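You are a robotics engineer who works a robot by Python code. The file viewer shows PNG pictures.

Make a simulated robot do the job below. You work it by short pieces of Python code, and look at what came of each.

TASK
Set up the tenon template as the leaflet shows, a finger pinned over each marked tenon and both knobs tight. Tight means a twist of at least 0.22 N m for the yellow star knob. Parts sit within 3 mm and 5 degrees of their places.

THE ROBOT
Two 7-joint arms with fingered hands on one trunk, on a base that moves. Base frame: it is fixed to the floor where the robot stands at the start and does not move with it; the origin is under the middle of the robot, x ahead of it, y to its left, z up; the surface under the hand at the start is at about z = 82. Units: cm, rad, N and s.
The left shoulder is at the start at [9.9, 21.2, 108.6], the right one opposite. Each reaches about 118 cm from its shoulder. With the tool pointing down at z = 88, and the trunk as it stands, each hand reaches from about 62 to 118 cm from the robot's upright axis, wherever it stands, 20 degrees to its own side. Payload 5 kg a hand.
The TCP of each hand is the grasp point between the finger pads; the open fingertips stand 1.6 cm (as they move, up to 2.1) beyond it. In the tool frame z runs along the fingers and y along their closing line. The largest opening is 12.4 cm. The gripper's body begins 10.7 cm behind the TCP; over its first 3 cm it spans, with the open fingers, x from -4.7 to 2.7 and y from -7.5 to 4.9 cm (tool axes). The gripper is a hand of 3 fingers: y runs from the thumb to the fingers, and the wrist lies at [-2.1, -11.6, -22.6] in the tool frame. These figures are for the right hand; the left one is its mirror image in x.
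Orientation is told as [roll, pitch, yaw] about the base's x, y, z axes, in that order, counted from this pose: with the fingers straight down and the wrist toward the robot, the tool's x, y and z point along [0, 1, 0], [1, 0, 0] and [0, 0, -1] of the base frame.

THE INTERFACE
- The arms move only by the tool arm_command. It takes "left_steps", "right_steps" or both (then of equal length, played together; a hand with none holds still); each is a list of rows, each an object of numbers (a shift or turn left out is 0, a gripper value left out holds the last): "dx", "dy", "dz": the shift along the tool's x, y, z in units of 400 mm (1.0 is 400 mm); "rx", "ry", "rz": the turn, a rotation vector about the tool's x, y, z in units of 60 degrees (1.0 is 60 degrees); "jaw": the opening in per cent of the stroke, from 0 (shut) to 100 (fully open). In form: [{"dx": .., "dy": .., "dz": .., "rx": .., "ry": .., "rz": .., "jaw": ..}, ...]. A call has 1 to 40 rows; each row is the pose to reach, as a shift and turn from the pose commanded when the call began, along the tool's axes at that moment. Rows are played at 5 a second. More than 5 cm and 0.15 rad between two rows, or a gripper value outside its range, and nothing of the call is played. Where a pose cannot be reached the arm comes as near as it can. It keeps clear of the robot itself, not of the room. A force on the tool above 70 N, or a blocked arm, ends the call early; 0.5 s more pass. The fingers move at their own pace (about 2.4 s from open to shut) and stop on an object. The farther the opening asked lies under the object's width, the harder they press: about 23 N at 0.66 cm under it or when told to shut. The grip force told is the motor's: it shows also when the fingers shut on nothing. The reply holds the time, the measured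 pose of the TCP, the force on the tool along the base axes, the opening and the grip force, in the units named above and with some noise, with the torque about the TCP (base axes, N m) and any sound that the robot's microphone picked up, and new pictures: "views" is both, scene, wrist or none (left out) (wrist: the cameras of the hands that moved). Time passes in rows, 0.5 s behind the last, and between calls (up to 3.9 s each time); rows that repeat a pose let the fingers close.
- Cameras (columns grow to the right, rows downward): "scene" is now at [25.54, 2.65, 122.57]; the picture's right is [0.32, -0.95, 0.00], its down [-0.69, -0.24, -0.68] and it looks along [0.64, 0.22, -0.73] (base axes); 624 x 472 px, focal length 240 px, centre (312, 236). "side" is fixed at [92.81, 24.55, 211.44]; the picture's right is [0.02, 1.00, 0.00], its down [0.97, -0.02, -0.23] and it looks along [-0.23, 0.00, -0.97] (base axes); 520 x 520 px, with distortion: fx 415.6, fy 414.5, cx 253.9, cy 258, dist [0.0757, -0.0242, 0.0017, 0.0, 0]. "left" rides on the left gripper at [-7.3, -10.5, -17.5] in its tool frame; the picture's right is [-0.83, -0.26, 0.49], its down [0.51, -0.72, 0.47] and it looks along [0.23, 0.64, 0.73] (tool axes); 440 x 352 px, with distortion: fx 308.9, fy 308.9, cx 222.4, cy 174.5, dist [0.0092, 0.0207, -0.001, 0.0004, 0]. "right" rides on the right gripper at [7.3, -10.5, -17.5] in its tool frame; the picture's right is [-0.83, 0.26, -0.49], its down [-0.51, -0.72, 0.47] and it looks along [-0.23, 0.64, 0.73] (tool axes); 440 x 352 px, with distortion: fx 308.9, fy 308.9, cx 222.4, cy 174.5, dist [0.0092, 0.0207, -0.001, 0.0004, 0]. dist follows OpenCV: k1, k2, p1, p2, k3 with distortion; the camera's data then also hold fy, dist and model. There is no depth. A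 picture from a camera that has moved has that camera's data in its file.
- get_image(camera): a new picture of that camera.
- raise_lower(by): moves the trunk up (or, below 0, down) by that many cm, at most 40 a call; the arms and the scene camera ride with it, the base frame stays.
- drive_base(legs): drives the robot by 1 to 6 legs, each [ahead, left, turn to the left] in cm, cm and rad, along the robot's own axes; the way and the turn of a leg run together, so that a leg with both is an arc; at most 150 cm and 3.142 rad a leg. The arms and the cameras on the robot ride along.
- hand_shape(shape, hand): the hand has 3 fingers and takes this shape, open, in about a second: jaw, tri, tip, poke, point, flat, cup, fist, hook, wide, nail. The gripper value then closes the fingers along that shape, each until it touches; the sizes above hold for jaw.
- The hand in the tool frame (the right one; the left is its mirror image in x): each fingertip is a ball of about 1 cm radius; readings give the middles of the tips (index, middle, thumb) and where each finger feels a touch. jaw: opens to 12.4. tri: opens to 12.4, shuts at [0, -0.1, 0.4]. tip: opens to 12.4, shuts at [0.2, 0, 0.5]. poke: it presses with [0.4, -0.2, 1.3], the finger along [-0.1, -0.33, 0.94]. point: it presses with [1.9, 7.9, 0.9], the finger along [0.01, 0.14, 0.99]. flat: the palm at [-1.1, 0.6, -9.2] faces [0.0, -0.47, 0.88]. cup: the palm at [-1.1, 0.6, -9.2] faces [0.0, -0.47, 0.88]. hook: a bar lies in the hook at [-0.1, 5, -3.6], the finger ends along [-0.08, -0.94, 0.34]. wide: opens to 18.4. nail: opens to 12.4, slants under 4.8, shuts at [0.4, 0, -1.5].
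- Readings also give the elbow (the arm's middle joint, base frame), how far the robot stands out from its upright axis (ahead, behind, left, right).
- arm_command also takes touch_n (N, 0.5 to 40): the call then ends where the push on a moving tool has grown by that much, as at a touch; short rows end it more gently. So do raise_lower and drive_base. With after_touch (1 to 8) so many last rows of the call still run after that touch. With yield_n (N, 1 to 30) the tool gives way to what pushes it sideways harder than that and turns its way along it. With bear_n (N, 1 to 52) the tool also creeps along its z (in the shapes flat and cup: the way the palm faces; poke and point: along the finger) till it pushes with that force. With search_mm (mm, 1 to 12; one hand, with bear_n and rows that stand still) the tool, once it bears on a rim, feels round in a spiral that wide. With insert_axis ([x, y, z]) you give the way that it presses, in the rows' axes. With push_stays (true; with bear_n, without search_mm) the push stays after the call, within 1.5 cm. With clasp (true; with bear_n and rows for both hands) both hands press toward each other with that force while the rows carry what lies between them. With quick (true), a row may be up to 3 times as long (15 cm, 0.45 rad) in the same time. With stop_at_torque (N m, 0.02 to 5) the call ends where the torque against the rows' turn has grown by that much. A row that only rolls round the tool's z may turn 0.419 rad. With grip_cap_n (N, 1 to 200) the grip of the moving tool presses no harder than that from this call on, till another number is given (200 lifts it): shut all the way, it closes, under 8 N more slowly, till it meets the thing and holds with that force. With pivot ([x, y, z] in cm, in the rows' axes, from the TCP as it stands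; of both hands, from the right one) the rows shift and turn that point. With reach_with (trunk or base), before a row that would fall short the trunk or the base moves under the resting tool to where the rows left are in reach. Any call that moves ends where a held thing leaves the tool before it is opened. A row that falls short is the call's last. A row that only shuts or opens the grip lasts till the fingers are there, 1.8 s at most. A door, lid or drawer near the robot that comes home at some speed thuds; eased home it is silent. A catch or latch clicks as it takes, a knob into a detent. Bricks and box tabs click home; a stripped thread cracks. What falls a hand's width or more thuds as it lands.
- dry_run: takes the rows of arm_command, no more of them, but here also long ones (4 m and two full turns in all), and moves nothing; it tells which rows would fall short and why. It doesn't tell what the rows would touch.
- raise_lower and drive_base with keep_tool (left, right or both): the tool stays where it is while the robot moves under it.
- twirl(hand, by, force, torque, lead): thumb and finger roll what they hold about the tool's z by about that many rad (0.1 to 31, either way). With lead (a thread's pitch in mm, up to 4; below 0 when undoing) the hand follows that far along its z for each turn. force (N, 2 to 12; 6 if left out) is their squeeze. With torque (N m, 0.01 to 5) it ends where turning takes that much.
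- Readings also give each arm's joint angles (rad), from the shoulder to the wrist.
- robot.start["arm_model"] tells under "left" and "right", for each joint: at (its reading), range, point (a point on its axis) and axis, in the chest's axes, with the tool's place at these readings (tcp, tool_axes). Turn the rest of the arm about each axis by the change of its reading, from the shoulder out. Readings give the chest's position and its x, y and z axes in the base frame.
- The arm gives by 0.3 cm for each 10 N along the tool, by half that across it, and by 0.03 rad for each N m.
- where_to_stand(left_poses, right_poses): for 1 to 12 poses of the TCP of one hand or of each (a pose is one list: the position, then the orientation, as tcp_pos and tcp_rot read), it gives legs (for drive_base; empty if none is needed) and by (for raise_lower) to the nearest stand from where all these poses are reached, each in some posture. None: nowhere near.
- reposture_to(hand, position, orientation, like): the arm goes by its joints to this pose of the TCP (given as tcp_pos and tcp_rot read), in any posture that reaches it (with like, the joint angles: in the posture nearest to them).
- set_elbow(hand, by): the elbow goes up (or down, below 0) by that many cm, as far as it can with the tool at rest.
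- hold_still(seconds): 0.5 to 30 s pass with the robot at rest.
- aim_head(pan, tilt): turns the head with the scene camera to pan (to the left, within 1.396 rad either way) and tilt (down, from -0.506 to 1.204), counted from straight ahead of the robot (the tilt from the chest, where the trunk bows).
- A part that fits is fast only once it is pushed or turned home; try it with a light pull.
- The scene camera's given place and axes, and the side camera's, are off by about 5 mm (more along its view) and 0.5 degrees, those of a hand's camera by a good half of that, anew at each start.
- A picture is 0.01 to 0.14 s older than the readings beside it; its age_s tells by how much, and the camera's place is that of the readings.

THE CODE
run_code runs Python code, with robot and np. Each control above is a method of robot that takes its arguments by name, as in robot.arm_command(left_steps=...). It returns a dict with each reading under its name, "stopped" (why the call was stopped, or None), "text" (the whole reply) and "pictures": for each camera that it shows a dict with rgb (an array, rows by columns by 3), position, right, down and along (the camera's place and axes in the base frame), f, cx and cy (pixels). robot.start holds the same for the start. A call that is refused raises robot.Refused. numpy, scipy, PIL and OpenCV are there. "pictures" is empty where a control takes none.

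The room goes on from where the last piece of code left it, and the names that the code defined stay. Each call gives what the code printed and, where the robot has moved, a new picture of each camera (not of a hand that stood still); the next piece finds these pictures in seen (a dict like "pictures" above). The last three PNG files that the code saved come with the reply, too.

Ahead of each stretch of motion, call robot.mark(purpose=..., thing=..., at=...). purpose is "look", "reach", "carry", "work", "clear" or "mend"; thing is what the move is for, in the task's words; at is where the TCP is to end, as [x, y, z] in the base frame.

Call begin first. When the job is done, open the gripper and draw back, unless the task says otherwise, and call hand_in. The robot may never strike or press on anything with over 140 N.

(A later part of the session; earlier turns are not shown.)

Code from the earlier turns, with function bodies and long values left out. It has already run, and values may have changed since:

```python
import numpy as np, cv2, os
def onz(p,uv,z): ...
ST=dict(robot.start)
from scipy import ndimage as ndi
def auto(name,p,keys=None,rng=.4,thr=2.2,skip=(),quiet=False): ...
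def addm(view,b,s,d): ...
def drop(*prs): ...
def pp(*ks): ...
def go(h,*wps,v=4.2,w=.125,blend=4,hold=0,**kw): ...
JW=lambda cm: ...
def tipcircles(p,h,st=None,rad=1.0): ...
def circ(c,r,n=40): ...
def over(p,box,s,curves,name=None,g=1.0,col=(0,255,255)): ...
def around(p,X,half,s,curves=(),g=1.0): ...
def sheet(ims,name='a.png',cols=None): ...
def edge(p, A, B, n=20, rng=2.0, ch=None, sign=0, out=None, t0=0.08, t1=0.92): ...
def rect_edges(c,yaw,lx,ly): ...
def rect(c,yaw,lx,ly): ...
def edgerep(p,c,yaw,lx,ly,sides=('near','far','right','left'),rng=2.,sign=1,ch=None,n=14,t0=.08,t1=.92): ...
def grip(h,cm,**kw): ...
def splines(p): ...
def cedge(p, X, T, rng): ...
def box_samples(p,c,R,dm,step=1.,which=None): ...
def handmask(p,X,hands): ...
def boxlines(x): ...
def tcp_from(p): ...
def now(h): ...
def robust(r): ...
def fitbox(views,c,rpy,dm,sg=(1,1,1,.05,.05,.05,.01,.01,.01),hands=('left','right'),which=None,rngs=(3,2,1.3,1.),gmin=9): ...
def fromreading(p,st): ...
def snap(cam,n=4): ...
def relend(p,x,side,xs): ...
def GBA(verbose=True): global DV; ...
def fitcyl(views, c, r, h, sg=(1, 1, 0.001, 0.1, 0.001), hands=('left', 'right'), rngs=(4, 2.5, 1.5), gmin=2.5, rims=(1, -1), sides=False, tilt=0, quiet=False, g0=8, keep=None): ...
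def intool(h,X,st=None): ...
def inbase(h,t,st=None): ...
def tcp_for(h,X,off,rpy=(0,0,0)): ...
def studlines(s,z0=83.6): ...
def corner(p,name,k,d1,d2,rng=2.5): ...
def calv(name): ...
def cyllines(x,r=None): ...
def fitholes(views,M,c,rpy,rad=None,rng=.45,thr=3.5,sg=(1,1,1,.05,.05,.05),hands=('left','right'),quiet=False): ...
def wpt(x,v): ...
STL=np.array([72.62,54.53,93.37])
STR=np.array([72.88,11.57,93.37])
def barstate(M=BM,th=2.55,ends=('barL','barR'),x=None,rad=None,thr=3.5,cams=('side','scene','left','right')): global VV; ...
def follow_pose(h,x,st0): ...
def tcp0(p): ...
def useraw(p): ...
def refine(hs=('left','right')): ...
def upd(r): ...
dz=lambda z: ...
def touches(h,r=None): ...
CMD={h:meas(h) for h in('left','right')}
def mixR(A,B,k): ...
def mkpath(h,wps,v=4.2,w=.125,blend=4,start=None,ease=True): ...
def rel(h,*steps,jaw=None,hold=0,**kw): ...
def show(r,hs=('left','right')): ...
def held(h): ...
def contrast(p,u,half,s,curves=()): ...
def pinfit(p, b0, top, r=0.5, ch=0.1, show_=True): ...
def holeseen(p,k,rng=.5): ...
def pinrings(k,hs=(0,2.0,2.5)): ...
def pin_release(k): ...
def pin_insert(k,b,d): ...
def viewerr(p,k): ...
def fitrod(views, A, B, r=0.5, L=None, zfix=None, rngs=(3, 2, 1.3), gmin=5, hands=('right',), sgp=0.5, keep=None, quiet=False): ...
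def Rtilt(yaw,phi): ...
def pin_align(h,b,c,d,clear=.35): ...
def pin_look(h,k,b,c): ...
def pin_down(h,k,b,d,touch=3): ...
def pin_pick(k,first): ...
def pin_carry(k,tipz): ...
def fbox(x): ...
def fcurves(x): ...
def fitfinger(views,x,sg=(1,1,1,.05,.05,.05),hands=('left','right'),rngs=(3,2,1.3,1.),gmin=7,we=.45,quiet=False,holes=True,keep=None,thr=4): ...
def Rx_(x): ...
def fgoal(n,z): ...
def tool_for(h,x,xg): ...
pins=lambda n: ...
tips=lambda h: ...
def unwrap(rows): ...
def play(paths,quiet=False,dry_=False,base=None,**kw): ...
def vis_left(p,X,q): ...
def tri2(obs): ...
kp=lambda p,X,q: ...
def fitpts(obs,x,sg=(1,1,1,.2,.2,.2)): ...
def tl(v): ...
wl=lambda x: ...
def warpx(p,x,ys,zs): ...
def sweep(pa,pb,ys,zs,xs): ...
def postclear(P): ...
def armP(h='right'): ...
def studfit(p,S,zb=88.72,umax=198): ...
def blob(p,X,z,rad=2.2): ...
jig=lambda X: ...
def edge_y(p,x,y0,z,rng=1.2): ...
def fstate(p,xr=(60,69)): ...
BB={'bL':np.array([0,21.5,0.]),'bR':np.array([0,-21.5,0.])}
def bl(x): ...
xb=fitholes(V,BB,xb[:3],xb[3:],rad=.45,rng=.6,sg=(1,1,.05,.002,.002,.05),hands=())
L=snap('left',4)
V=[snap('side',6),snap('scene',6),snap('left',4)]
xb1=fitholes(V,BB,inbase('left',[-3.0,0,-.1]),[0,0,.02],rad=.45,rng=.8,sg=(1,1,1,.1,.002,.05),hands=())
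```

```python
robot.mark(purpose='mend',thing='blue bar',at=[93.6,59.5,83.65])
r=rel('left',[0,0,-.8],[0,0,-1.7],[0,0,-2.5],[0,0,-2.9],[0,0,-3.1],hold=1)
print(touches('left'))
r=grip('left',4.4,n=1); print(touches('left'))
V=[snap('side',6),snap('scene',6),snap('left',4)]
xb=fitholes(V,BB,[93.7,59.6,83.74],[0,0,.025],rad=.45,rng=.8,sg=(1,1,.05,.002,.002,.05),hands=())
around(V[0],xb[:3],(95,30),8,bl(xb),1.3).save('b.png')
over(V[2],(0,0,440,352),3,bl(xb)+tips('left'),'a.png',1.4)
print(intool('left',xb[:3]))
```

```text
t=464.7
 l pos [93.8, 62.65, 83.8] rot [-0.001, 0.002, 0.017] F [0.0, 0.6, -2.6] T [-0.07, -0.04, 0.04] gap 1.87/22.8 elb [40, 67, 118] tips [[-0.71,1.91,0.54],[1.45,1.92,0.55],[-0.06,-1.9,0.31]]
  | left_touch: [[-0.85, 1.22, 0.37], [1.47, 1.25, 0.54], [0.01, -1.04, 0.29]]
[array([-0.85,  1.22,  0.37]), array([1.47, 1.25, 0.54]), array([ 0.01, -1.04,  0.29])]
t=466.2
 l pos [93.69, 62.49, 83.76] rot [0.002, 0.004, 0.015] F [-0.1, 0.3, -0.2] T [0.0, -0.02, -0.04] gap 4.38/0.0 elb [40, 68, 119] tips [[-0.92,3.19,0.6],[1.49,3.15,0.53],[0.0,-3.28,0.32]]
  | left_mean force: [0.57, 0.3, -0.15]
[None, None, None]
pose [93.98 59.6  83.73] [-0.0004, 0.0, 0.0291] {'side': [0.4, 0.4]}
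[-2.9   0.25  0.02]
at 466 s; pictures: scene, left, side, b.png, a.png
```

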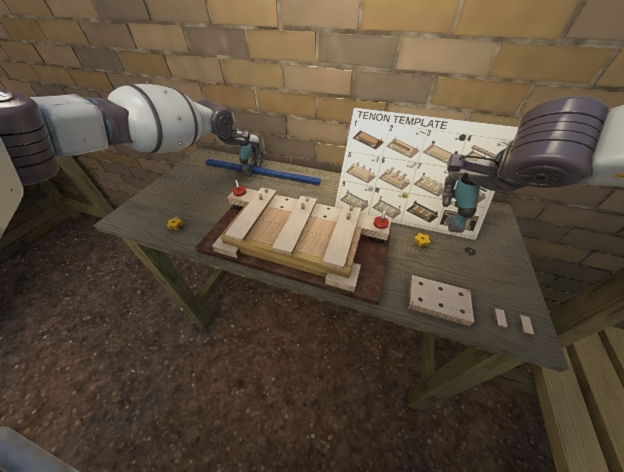

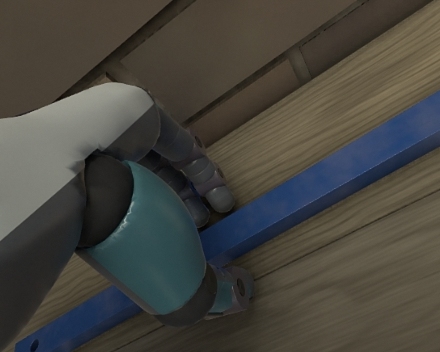

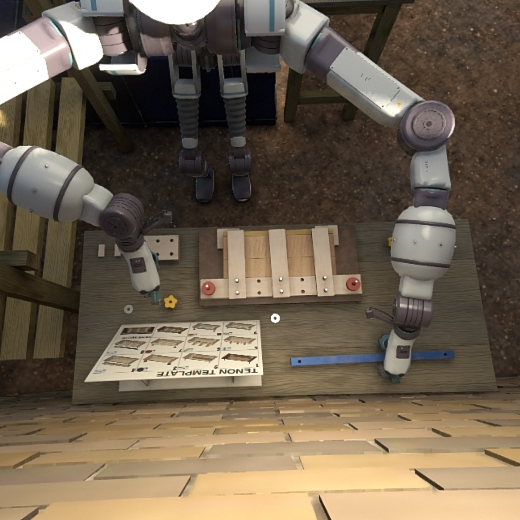

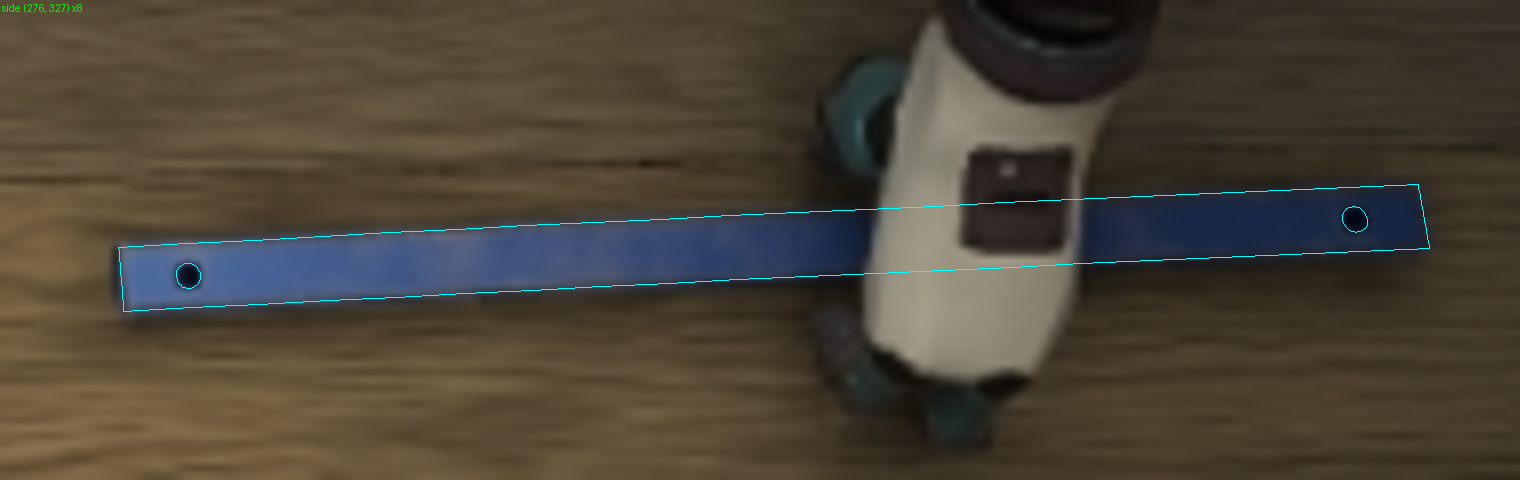

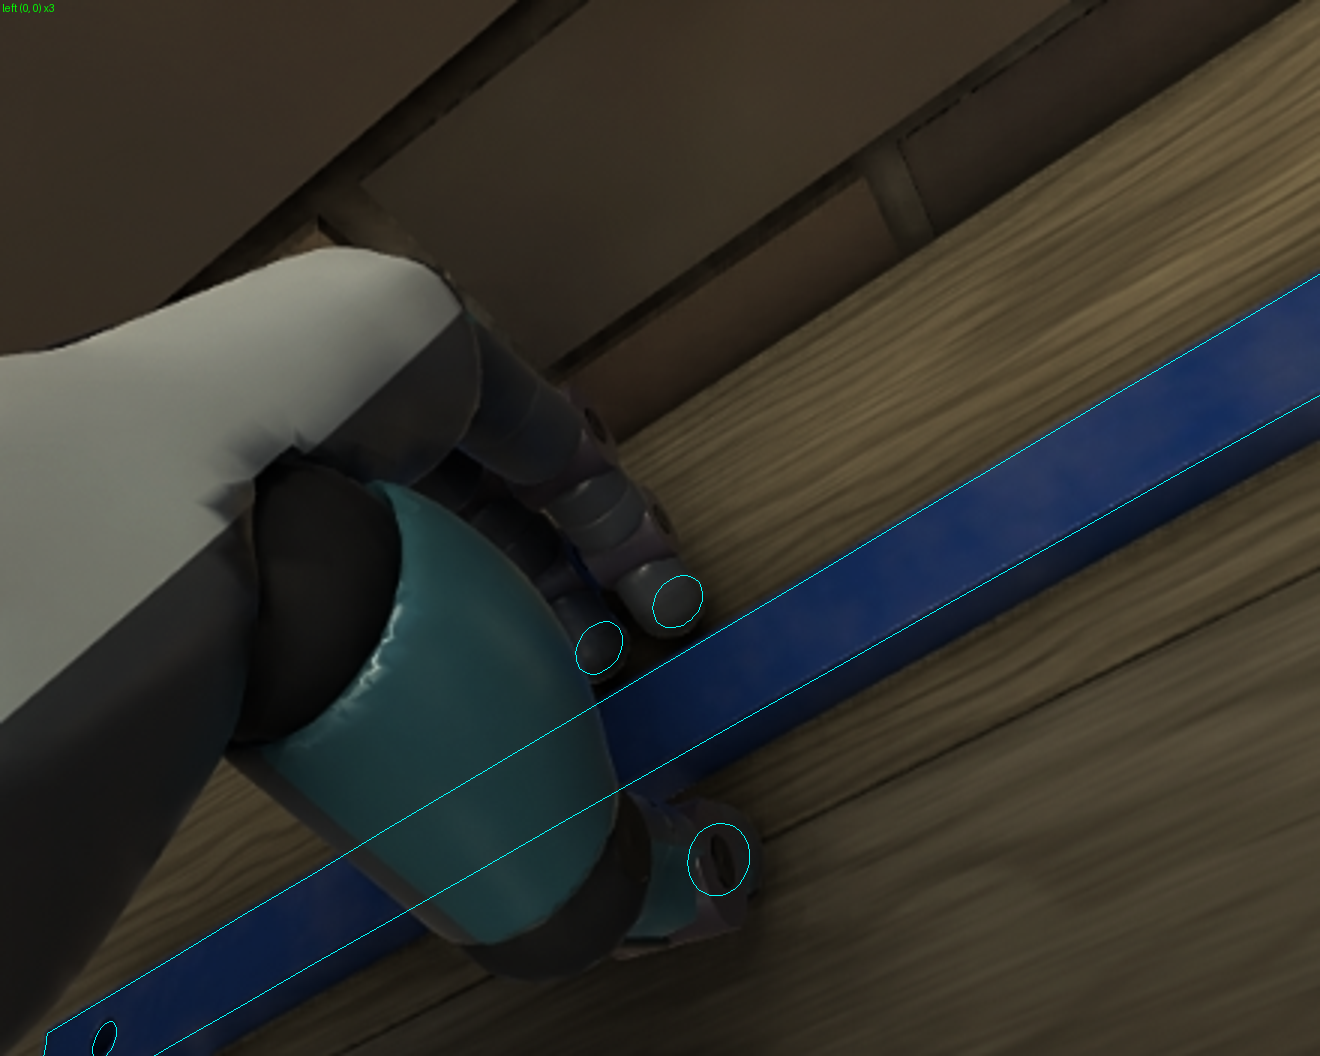

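```python
robot.mark(purpose='mend',thing='blue bar',at=[93.93,59.45,83.48])
E=(0,-.05,.025)
r=go('left',((93.9,60.2,83.7),(0,-.04,.022)),((93.93,59.47,83.5),E),v=1.1,blend=.5,hold=1,quiet=True)
print(ST['left_tcp_pos'],ST['left_contact_force'],touches('left'))
r=grip('left',0,n=2); print(touches('left'))
if held('left'):
    robot.mark(purpose='carry',thing='blue bar',at=[72.75,32.9,97.0])
    r=rel('left',[0,0,.3],[-.1,0,1.0],[-.5,0,1.9],[-1.1,0,2.7],[-1.4,0,3.0],hold=2)
    print(touches('left'))
V=[snap('side',6),snap('scene',6),snap('left',4)]
x0=np.r_[inbase('left',[0.15,0,-.3]),0,0,.029]
xb1=fitholes(V,BB,x0[:3],x0[3:],rad=.45,rng=.8,sg=(1,1,.15,.1,.002,.05),hands=())
around(V[0],xb1[:3],(95,30),8,bl(xb1),1.3).save('b.png')
around(V[1],xb1[:3],(75,35),8,bl(xb1),1.3).save('c.png')
over(V[2],(0,0,440,352),3,bl(xb1)+tips('left'),'a.png',1.4)
print(intool('left',xb1[:3]))
```

```text
[93.994, 59.373, 83.828] [-0.2, 0.8, 4.8] [None, None, array([-0.38, -3.73,  1.66])]
t=469.5
 l pos [93.96, 59.35, 83.67] rot [0.003, -0.043, 0.023] F [-1.2, -0.8, 3.0] T [-0.01, 0.14, -0.02] gap 1.98/23.1 elb [40, 68, 119] tips [[-0.81,1.67,0.46],[1.59,1.77,0.59],[-0.01,-1.97,0.31]]
  | left_mean force: [-1.2, 0.06, 4.36] | left_touch: [[-0.81, 1.05, 0.36], [1.58, 1.04, 0.37], [0.05, -1.52, 0.62]]
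[array([-0.81,  1.05,  0.36]), array([1.58, 1.04, 0.37]), array([ 0.05, -1.52,  0.62])]
t=471.1
 l pos [92.67, 59.31, 86.38] rot [0.002, -0.046, 0.025] F [0.8, 0.3, -5.8] T [-0.01, -0.01, 0.0] gap 1.87/22.9 elb [38, 69, 120] tips [[-0.81,1.67,0.46],[1.59,1.77,0.59],[0.07,-2.08,0.27]]
  | left_mean force: [0.12, 0.04, -5.05] | left_touch: [[-0.81, 0.95, 0.4], [1.54, 1.04, 0.42], [0.0, -1.26, 0.22]]
[array([-0.81,  0.95,  0.4 ]), array([1.54, 1.04, 0.42]), array([ 0.  , -1.26,  0.22])]
pose [92.62 59.59 86.6 ] [-0.0011, 0.0, 0.0541] {'side': [0.2, 0.3], 'scene': [0.4]}
[ 0.28 -0.03 -0.22]
at 471 s; pictures: scene, left, side, b.png, c.png, a.png
```

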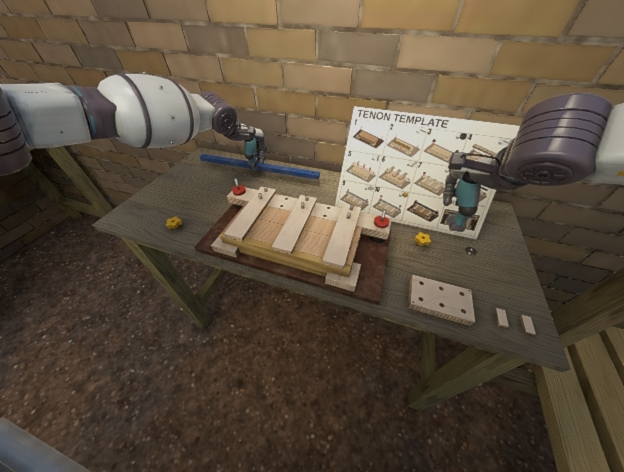

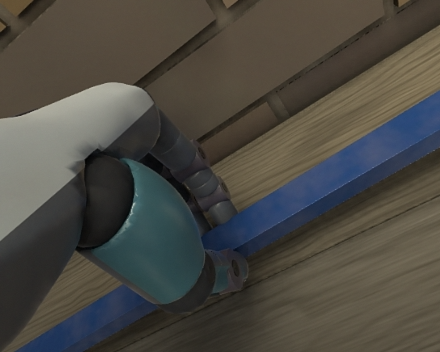

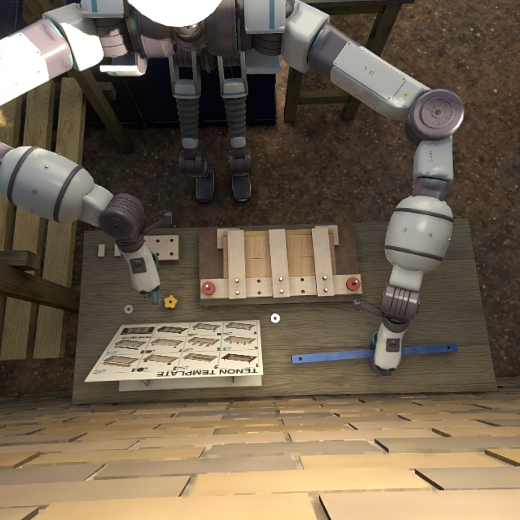

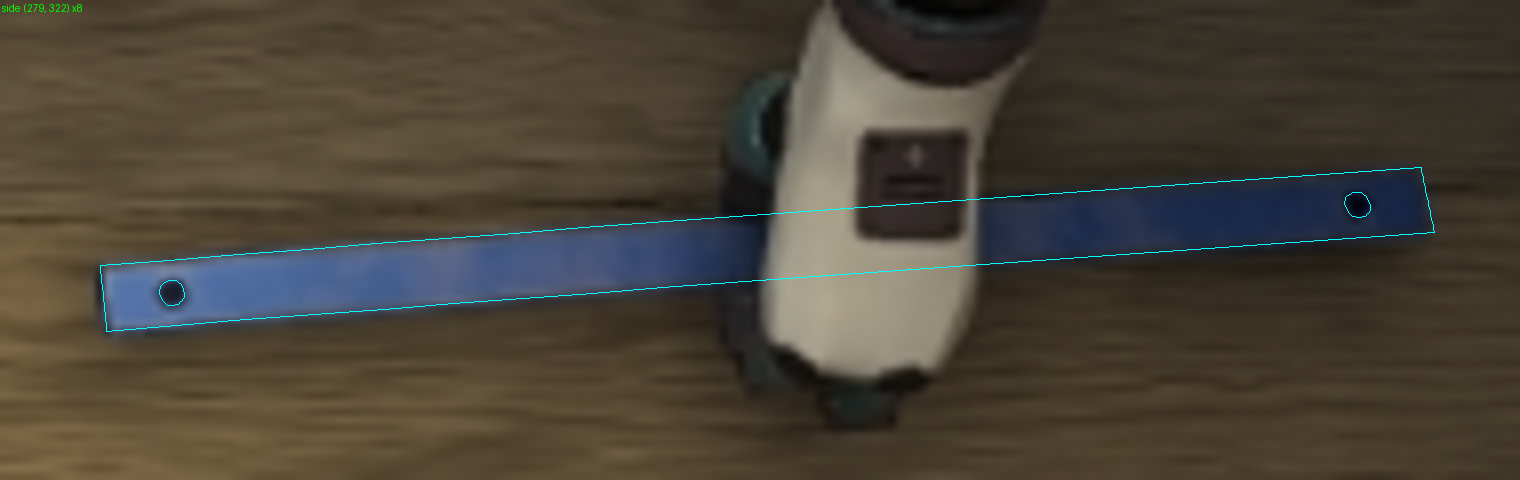

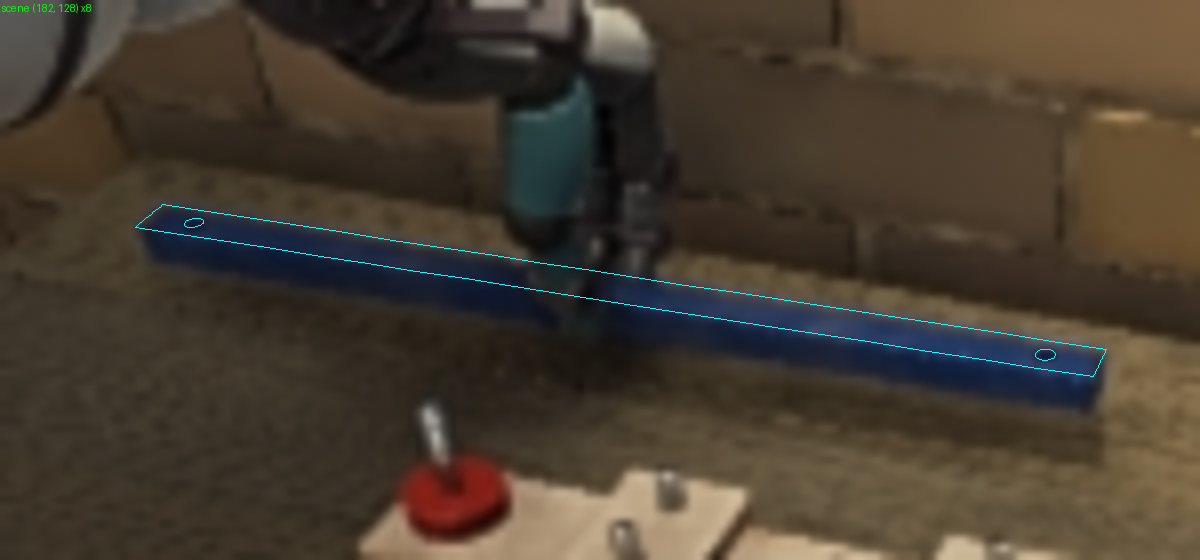

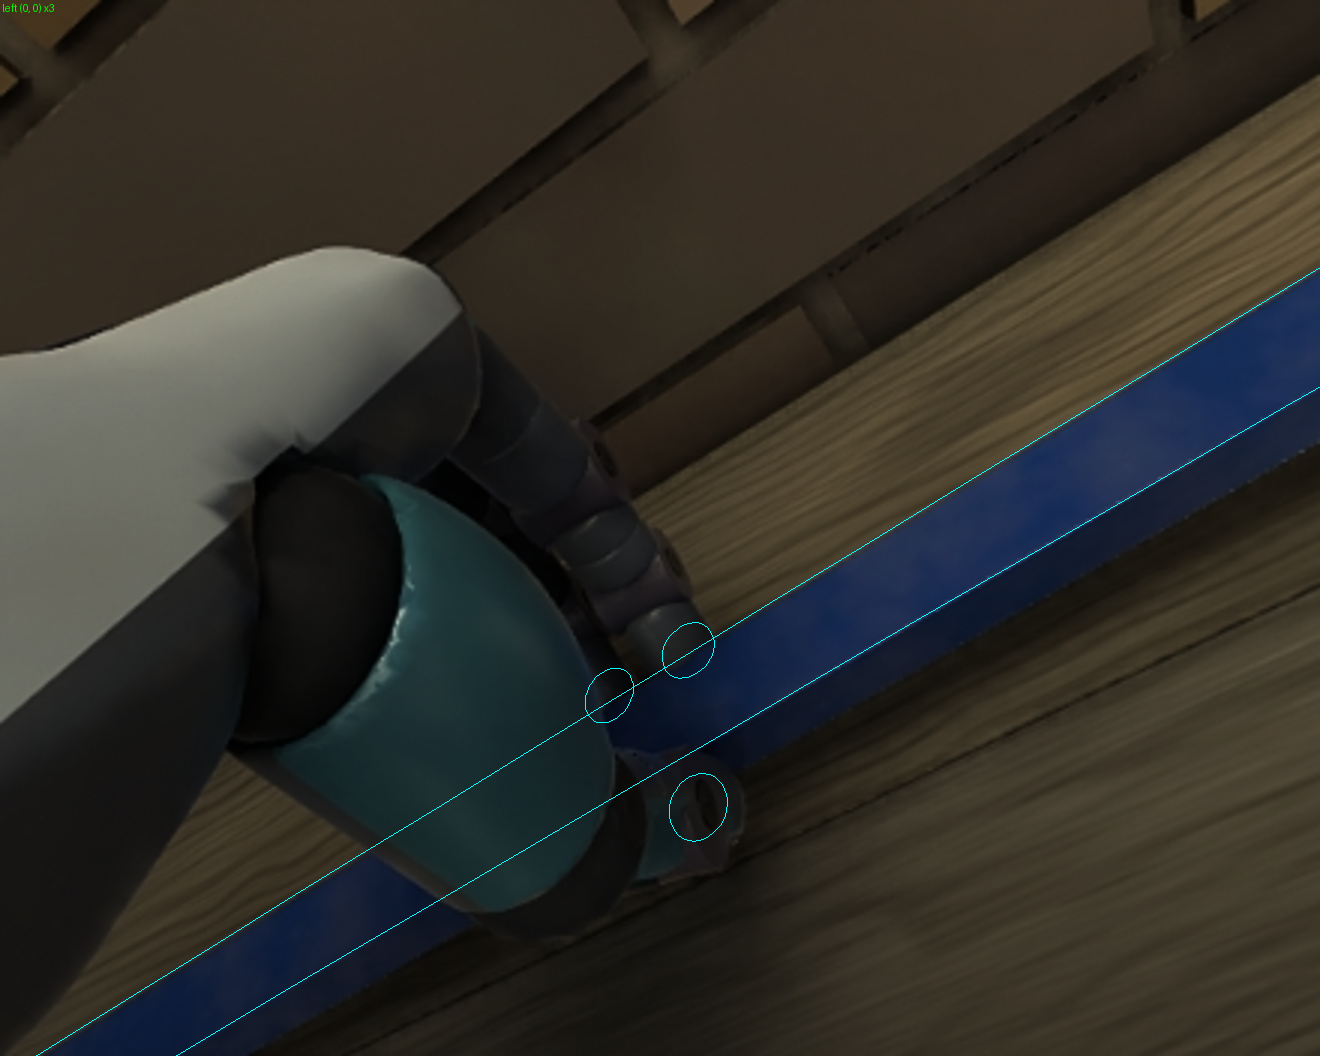

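```python
E=(0,-.05,-.023)
wpb=[((88,59,94),(0,-.05,.01)),((79.5,53,98),(0,-.05,-.01)),((73.2,37,97.8),E),((72.78,32.8,96.5),E)]
print(go('left',*wpb,v=2.4,blend=5,dry_=True))
robot.mark(purpose='carry',thing='blue bar',at=[72.78,32.8,96.5])
r=go('left',*wpb,v=2.4,blend=5,hold=2)
print(touches('left'))
V=[snap('side',6),snap('scene',6),snap('left',4),snap('right',4)]
x0=np.r_[inbase('left',[0.28,-.03,-.22]),0,0,.006]
xb2=fitholes(V,BB,x0[:3],x0[3:],rad=.45,rng=.8,sg=(1,1,.3,.1,.002,.05),hands=())
st=[circ(STL,.4),circ(STR,.4)]
sheet([around(V[0],xb2[:3],(95,30),8,bl(xb2)+st,1.3),around(V[1],xb2[:3],(125,50),6,bl(xb2)+st,1.3)],'b.png',1)
sheet([over(V[2],(0,0,440,352),2,bl(xb2)+st,None,1.3),over(V[3],(0,0,440,352),2,bl(xb2)+st,None,1.3)],'a.png')
print(intool('left',xb2[:3]))
```

```text
every row is in reach
t=475.6
 l pos [72.85, 32.65, 96.3] rot [0.001, -0.051, -0.022] F [-0.1, 0.1, -5.6] T [0.0, -0.03, 0.0] gap 1.76/23.2 elb [35, 71, 126] tips [[-0.81,1.67,0.46],[1.59,1.77,0.59],[0.14,-2.11,0.3]]
  | left_mean force: [-0.33, 0.04, -4.99] | left_touch: [[-0.82, 0.96, 0.4], [1.59, 0.98, 0.45], [0.1, -1.34, 0.43]]
[array([-0.82,  0.96,  0.4 ]), array([1.59, 0.98, 0.45]), array([ 0.1 , -1.34,  0.43])]
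pose [72.81 33.05 96.09] [-0.0071, -0.0, -0.0111] {'side': [3.2, 0.6], 'right': [0.8], 'scene': [0.8, 1.1]}
[ 0.4  -0.07  0.2 ]
at 476 s; pictures: scene, left, side, b.png, a.png
```

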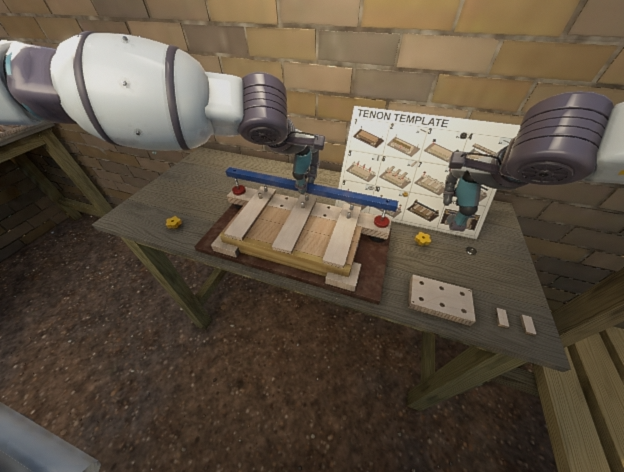

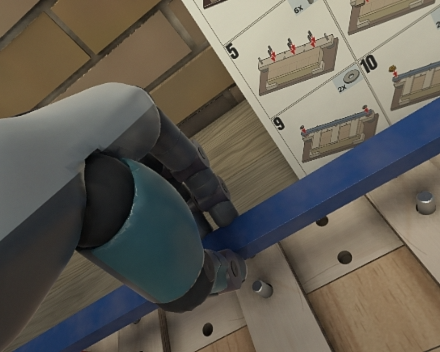

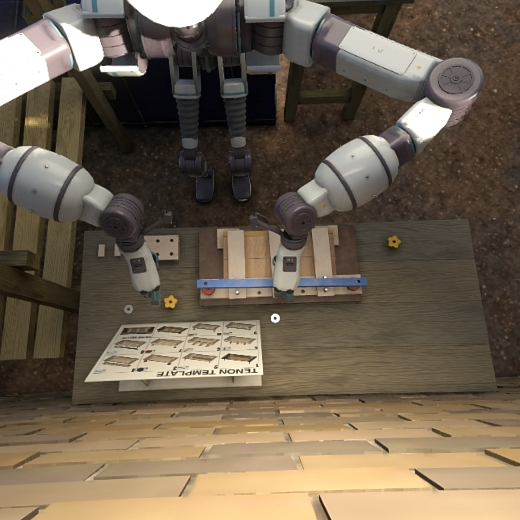

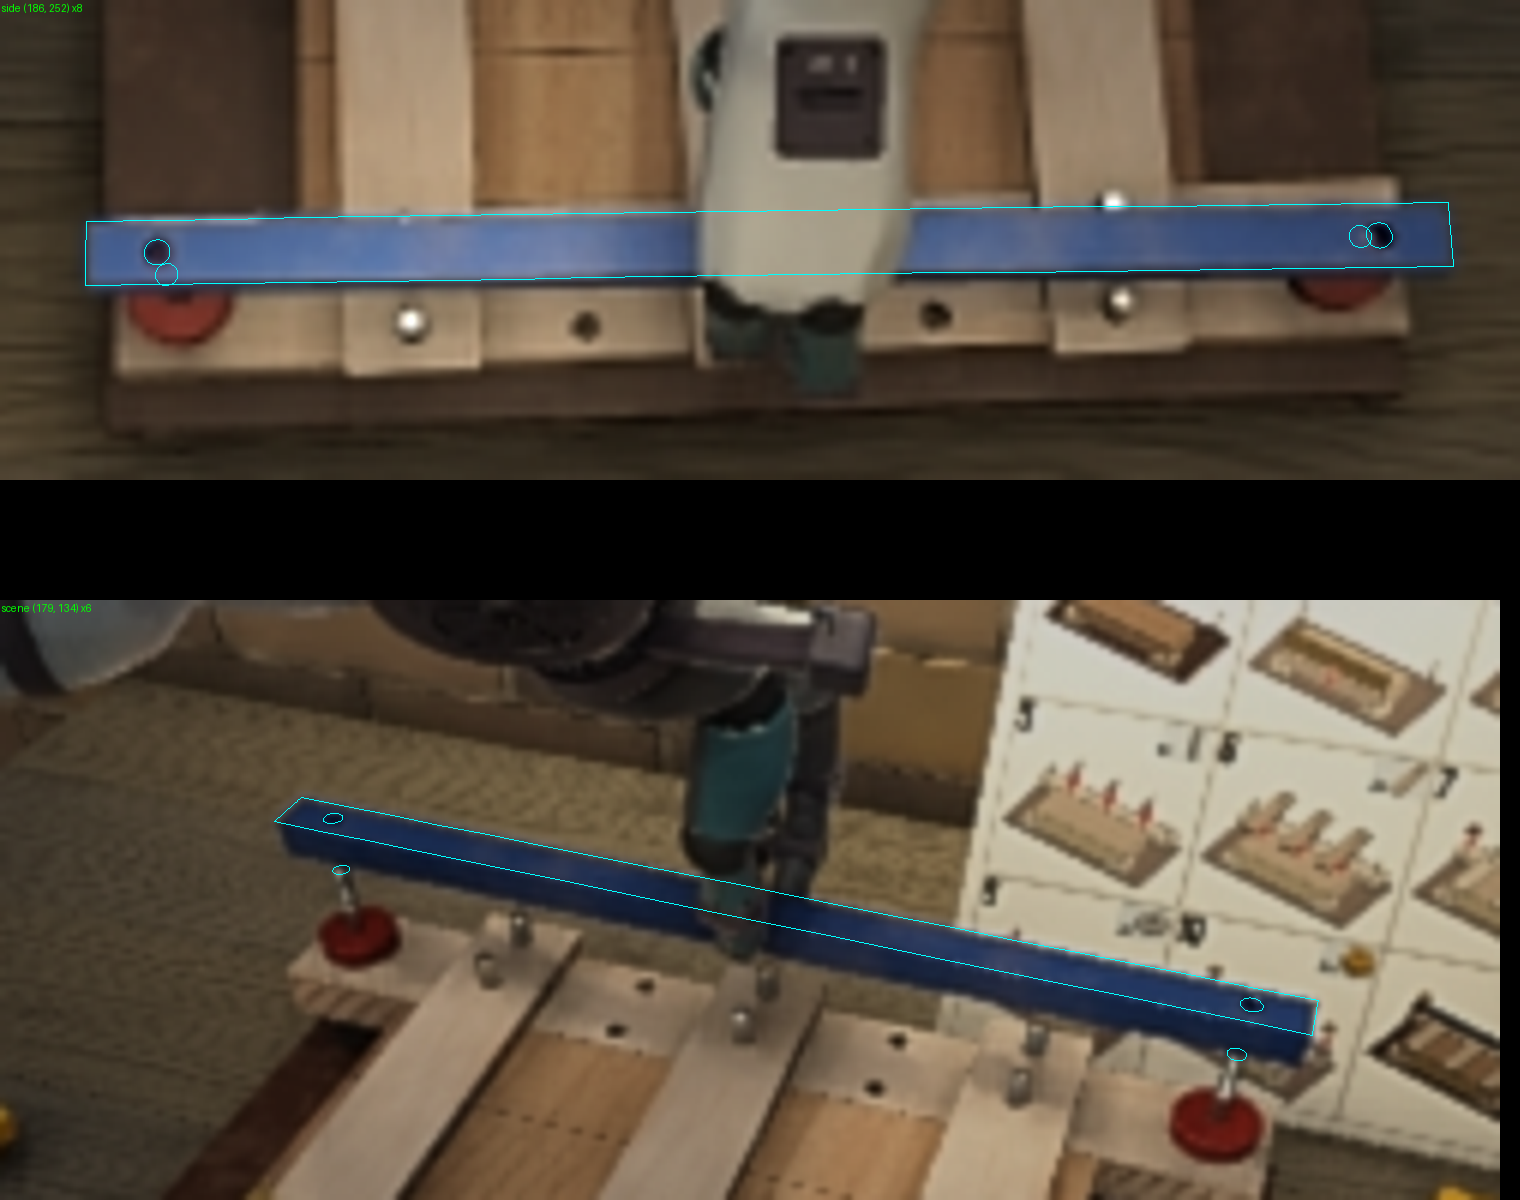

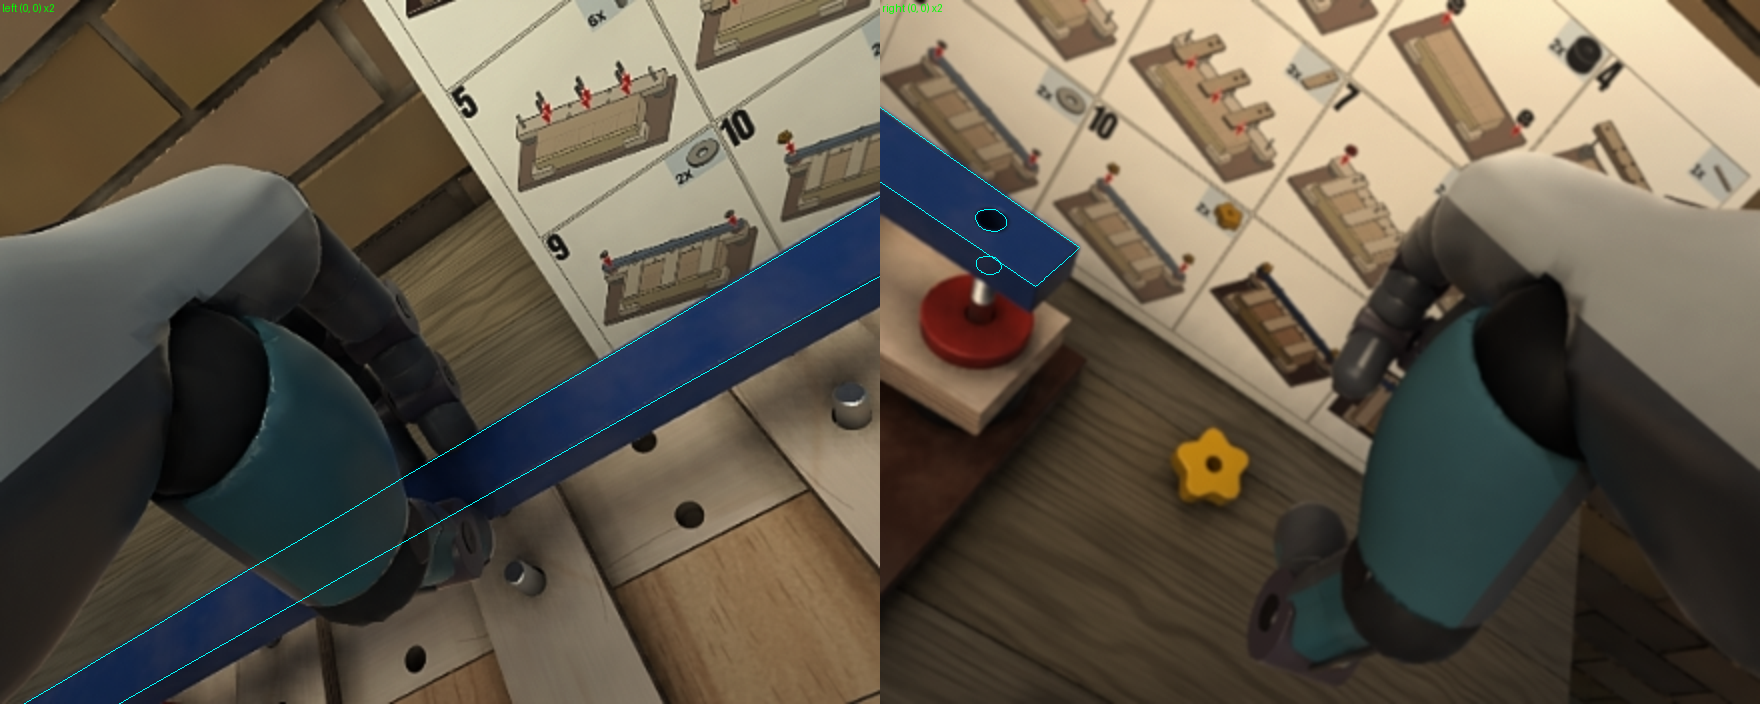

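```python
V=[snap('side',10),snap('scene',10),snap('left',6),snap('right',6)]
xx=fitbox(V[:2],xb2[:3]-[0,0,.93],xb2[3:],[2.3,48,1.87],sg=(1,1,1,.05,.05,.05,.1,.3,.1))
xx3=fitbox([V[0],V[1],V[3]],xx[:3],xx[3:6],xx[6:],sg=(1,1,1,.05,.05,.05,.1,.3,.1))
def bxl(x): return boxlines(x[:3],x[3:6],x[6:]) 
try: cur=bxl(xx3)
except Exception as e: print(e); cur=[]
stl=[circ(STL,.4),circ(STR,.4),circ(STL-[0,0,3.45],.4),circ(STR-[0,0,3.45],.4)]
sheet([around(V[1],STL,22,14,cur+stl,1.5),around(V[1],STR,22,14,cur+stl,1.3),around(V[3],STR,51,6,cur+stl,1.3),around(V[0],STL,15,20,cur+stl,1.3),around(V[0],STR,15,20,cur+stl,1.3)],'a.png',3)
```

```text
box c [72.79 33.03 95.2 ] rpy [-0.0089, -0.0214, -0.0141] dim [ 2.24 47.85  1.71] [(64, 0.25), (73, 0.1)]
box c [72.86 33.   95.18] rpy [-0.008, -0.0511, -0.0104] dim [ 2.23 47.87  1.71] [(58, 0.17), (73, 0.11), (18, 0.15)]
boxlines() takes 1 positional argument but 3 were given
at 476 s; pictures: a.png
```

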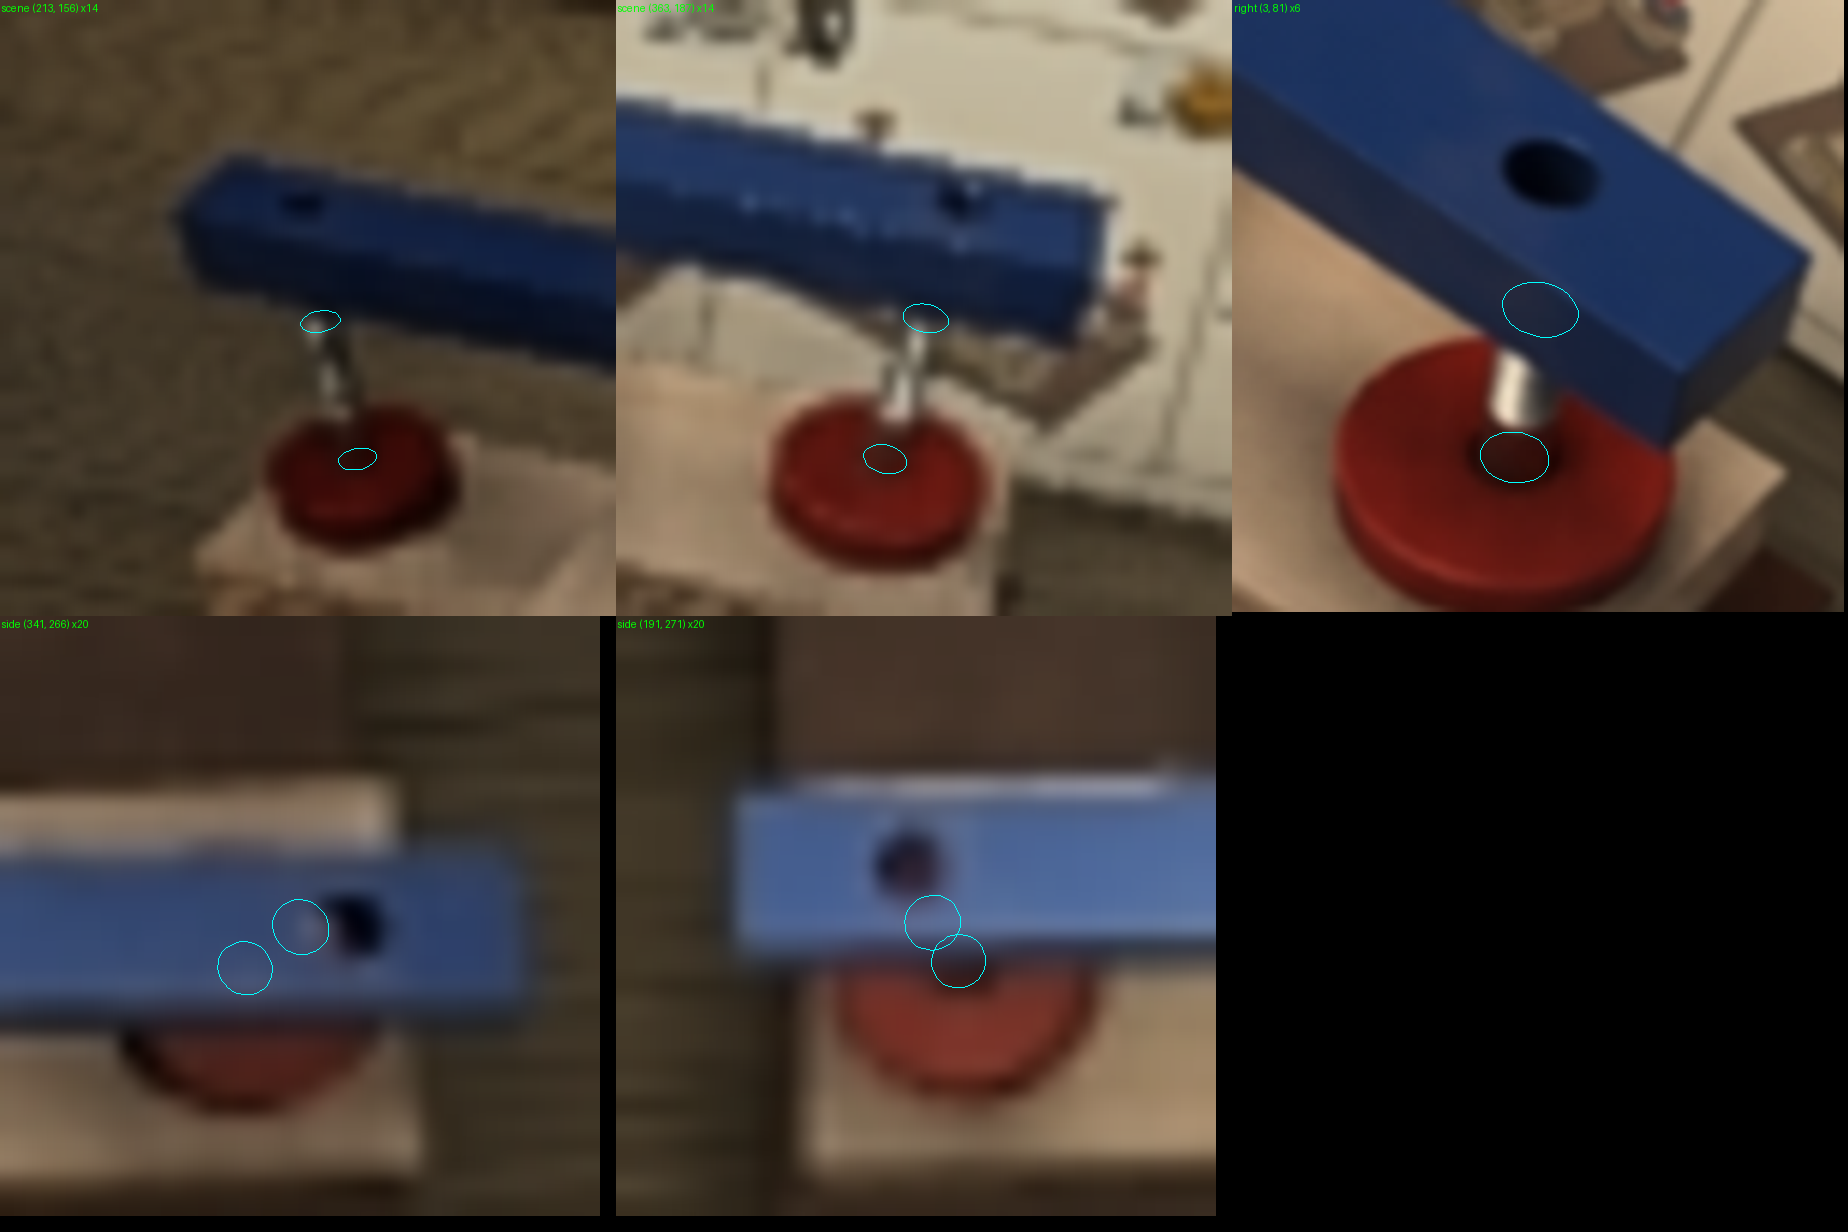

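```python
xL=fitbox([L],[96.05,59.7,82.8],[0,0,.02],[2.3,47.9,1.87],sg=(1,.01,.3,.01,.0005,.05,.2,.01,.2),hands=('left',))
xc=fitbox([V[2]],xx3[:3]+[0,0,.3],[-.008,-.02,-.01],xL[6:],sg=(1,.01,1,.02,.1,.05,.001,.001,.001),hands=('left',))
sheet([over(L,(0,60,440,352),3,boxlines(xL),None,1.6),over(V[2],(0,60,440,352),3,boxlines(xc),None,1.4)],'a.png',1)
```

```text
box c [96.33 59.7  82.78] rpy [-0.0009, -0.0, 0.0252] dim [ 2.3  47.9   1.71] [(29, 0.04)]
box c [72.94 33.   95.15] rpy [-0.0108, -0.0254, -0.0125] dim [ 2.3  47.9   1.71] [(26, 0.05)]
at 476 s; pictures: a.png
```

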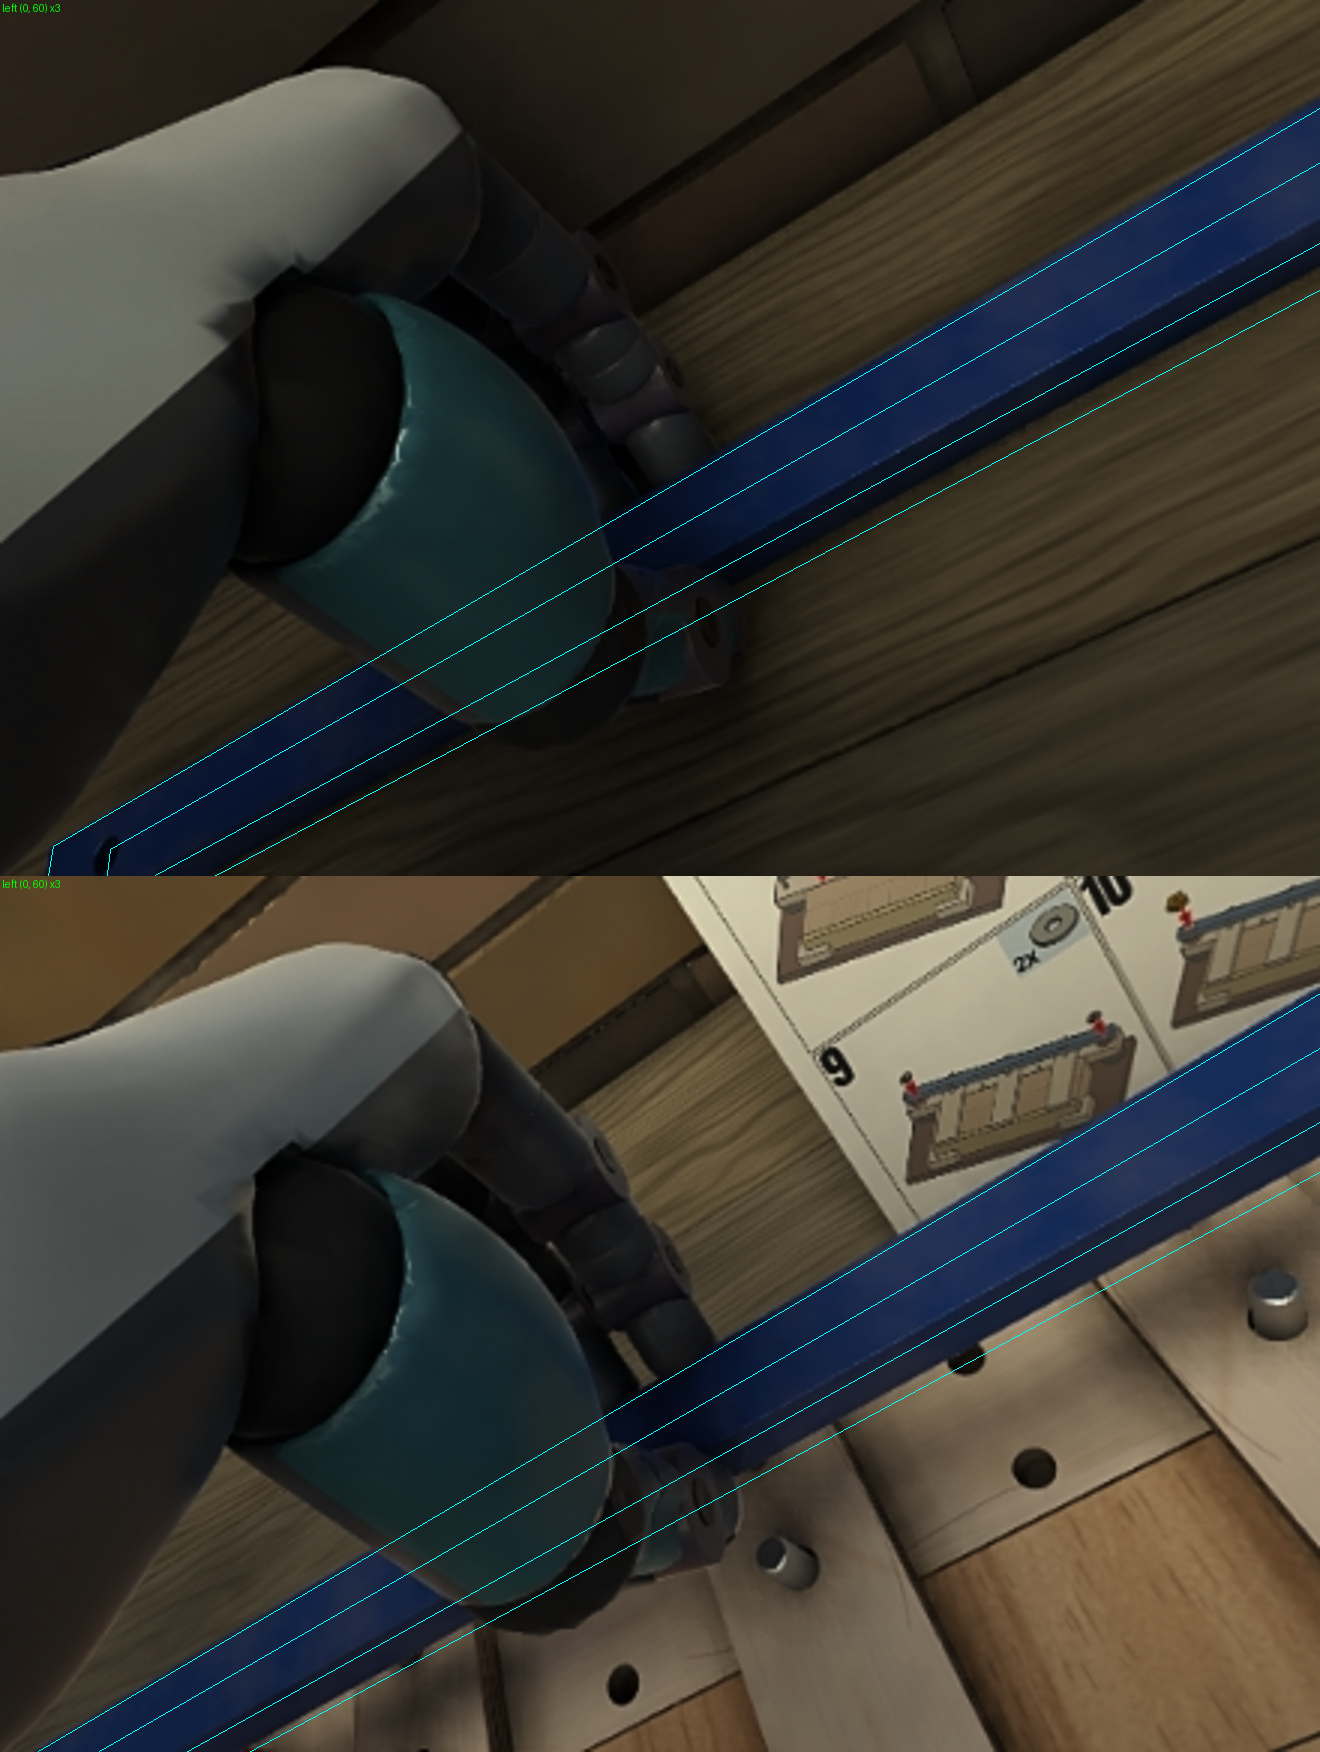

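```python
def edges3(p,us=np.arange(280,436,6)):
    a=p['f32'] if 'f32' in p else p['rgb'].astype(float)
    out=[[],[],[]]
    for u in us:
        col=a[:,u].astype(float); b=(col[:,2]-col[:,0])
        m=np.where(b>8)[0]; m=m[(m>60)&(m<260)]
        if len(m)<20: continue
        # longest run
        runs=np.split(m,np.where(np.diff(m)>3)[0]+1); m=max(runs,key=len); v0,v1=m[0],m[-1]
        g=np.linalg.norm(np.gradient(ndi.gaussian_filter1d(col,.6,axis=0),axis=0),axis=1)
        def pk(lo,hi,g=g):
            i=lo+np.argmax(g[lo:hi]); return i+.5*(g[i-1]-g[i+1])/(g[i-1]-2*g[i]+g[i+1])
        gb=-np.gradient(ndi.gaussian_filter1d(col[:,2],.8))
        out[0].append((u,pk(v0-3,v0+4))); out[2].append((u,pk(v1-3,v1+5))); out[1].append((u,pk(v0+int((v1-v0)*.55),v0+int((v1-v0)*.85),gb)))
    res=[]
    for o in out:
        o=np.array(o); k=np.ones(len(o),bool)
        for it in range(5):
            c=np.polyfit(o[k,0],o[k,1],1); e=o[:,1]-np.polyval(c,o[:,0]); k=abs(e)<max(.3,2*np.median(abs(e)))
        res.append(c); print(c,k.sum(),np.std(e[k]).round(2),end=' | ')
    print(); return res
def xsec(p,E3,ztop,y):
    # rays of three edges, cut with plane y=const -> angles
    ang=[]
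    for c in E3:
        A=[onz(p,(u,np.polyval(c,u)),ztop) for u in(290,430)]; A=np.array(A).reshape(2,3)
        X=A[0]+(A[1]-A[0])*(y-A[0,1])/(A[1,1]-A[0,1]); ang.append(X[0])
    return np.array(ang),p['position']
E1=edges3(L); E2=edges3(V[2])
print(xsec(L,E1,83.73,56),xsec(V[2],E2,96.1,26.5))
```

```text
[ -0.59 350.81] 26 0.12 | [ -0.56 376.97] 26 0.14 | [ -0.55 387.84] 24 0.12 | 
[ -0.59 356.3 ] 23 0.12 | [ -0.56 382.77] 25 0.14 | [ -0.55 393.  ] 23 0.09 | 
(array([97.51, 95.22, 94.39]), array([ 85.84,  55.3 , 101.14])) (array([73.99, 71.65, 70.77]), array([ 61.42,  25.66, 113.17]))
at 476 s; pictures: none, as the robot has not moved
```

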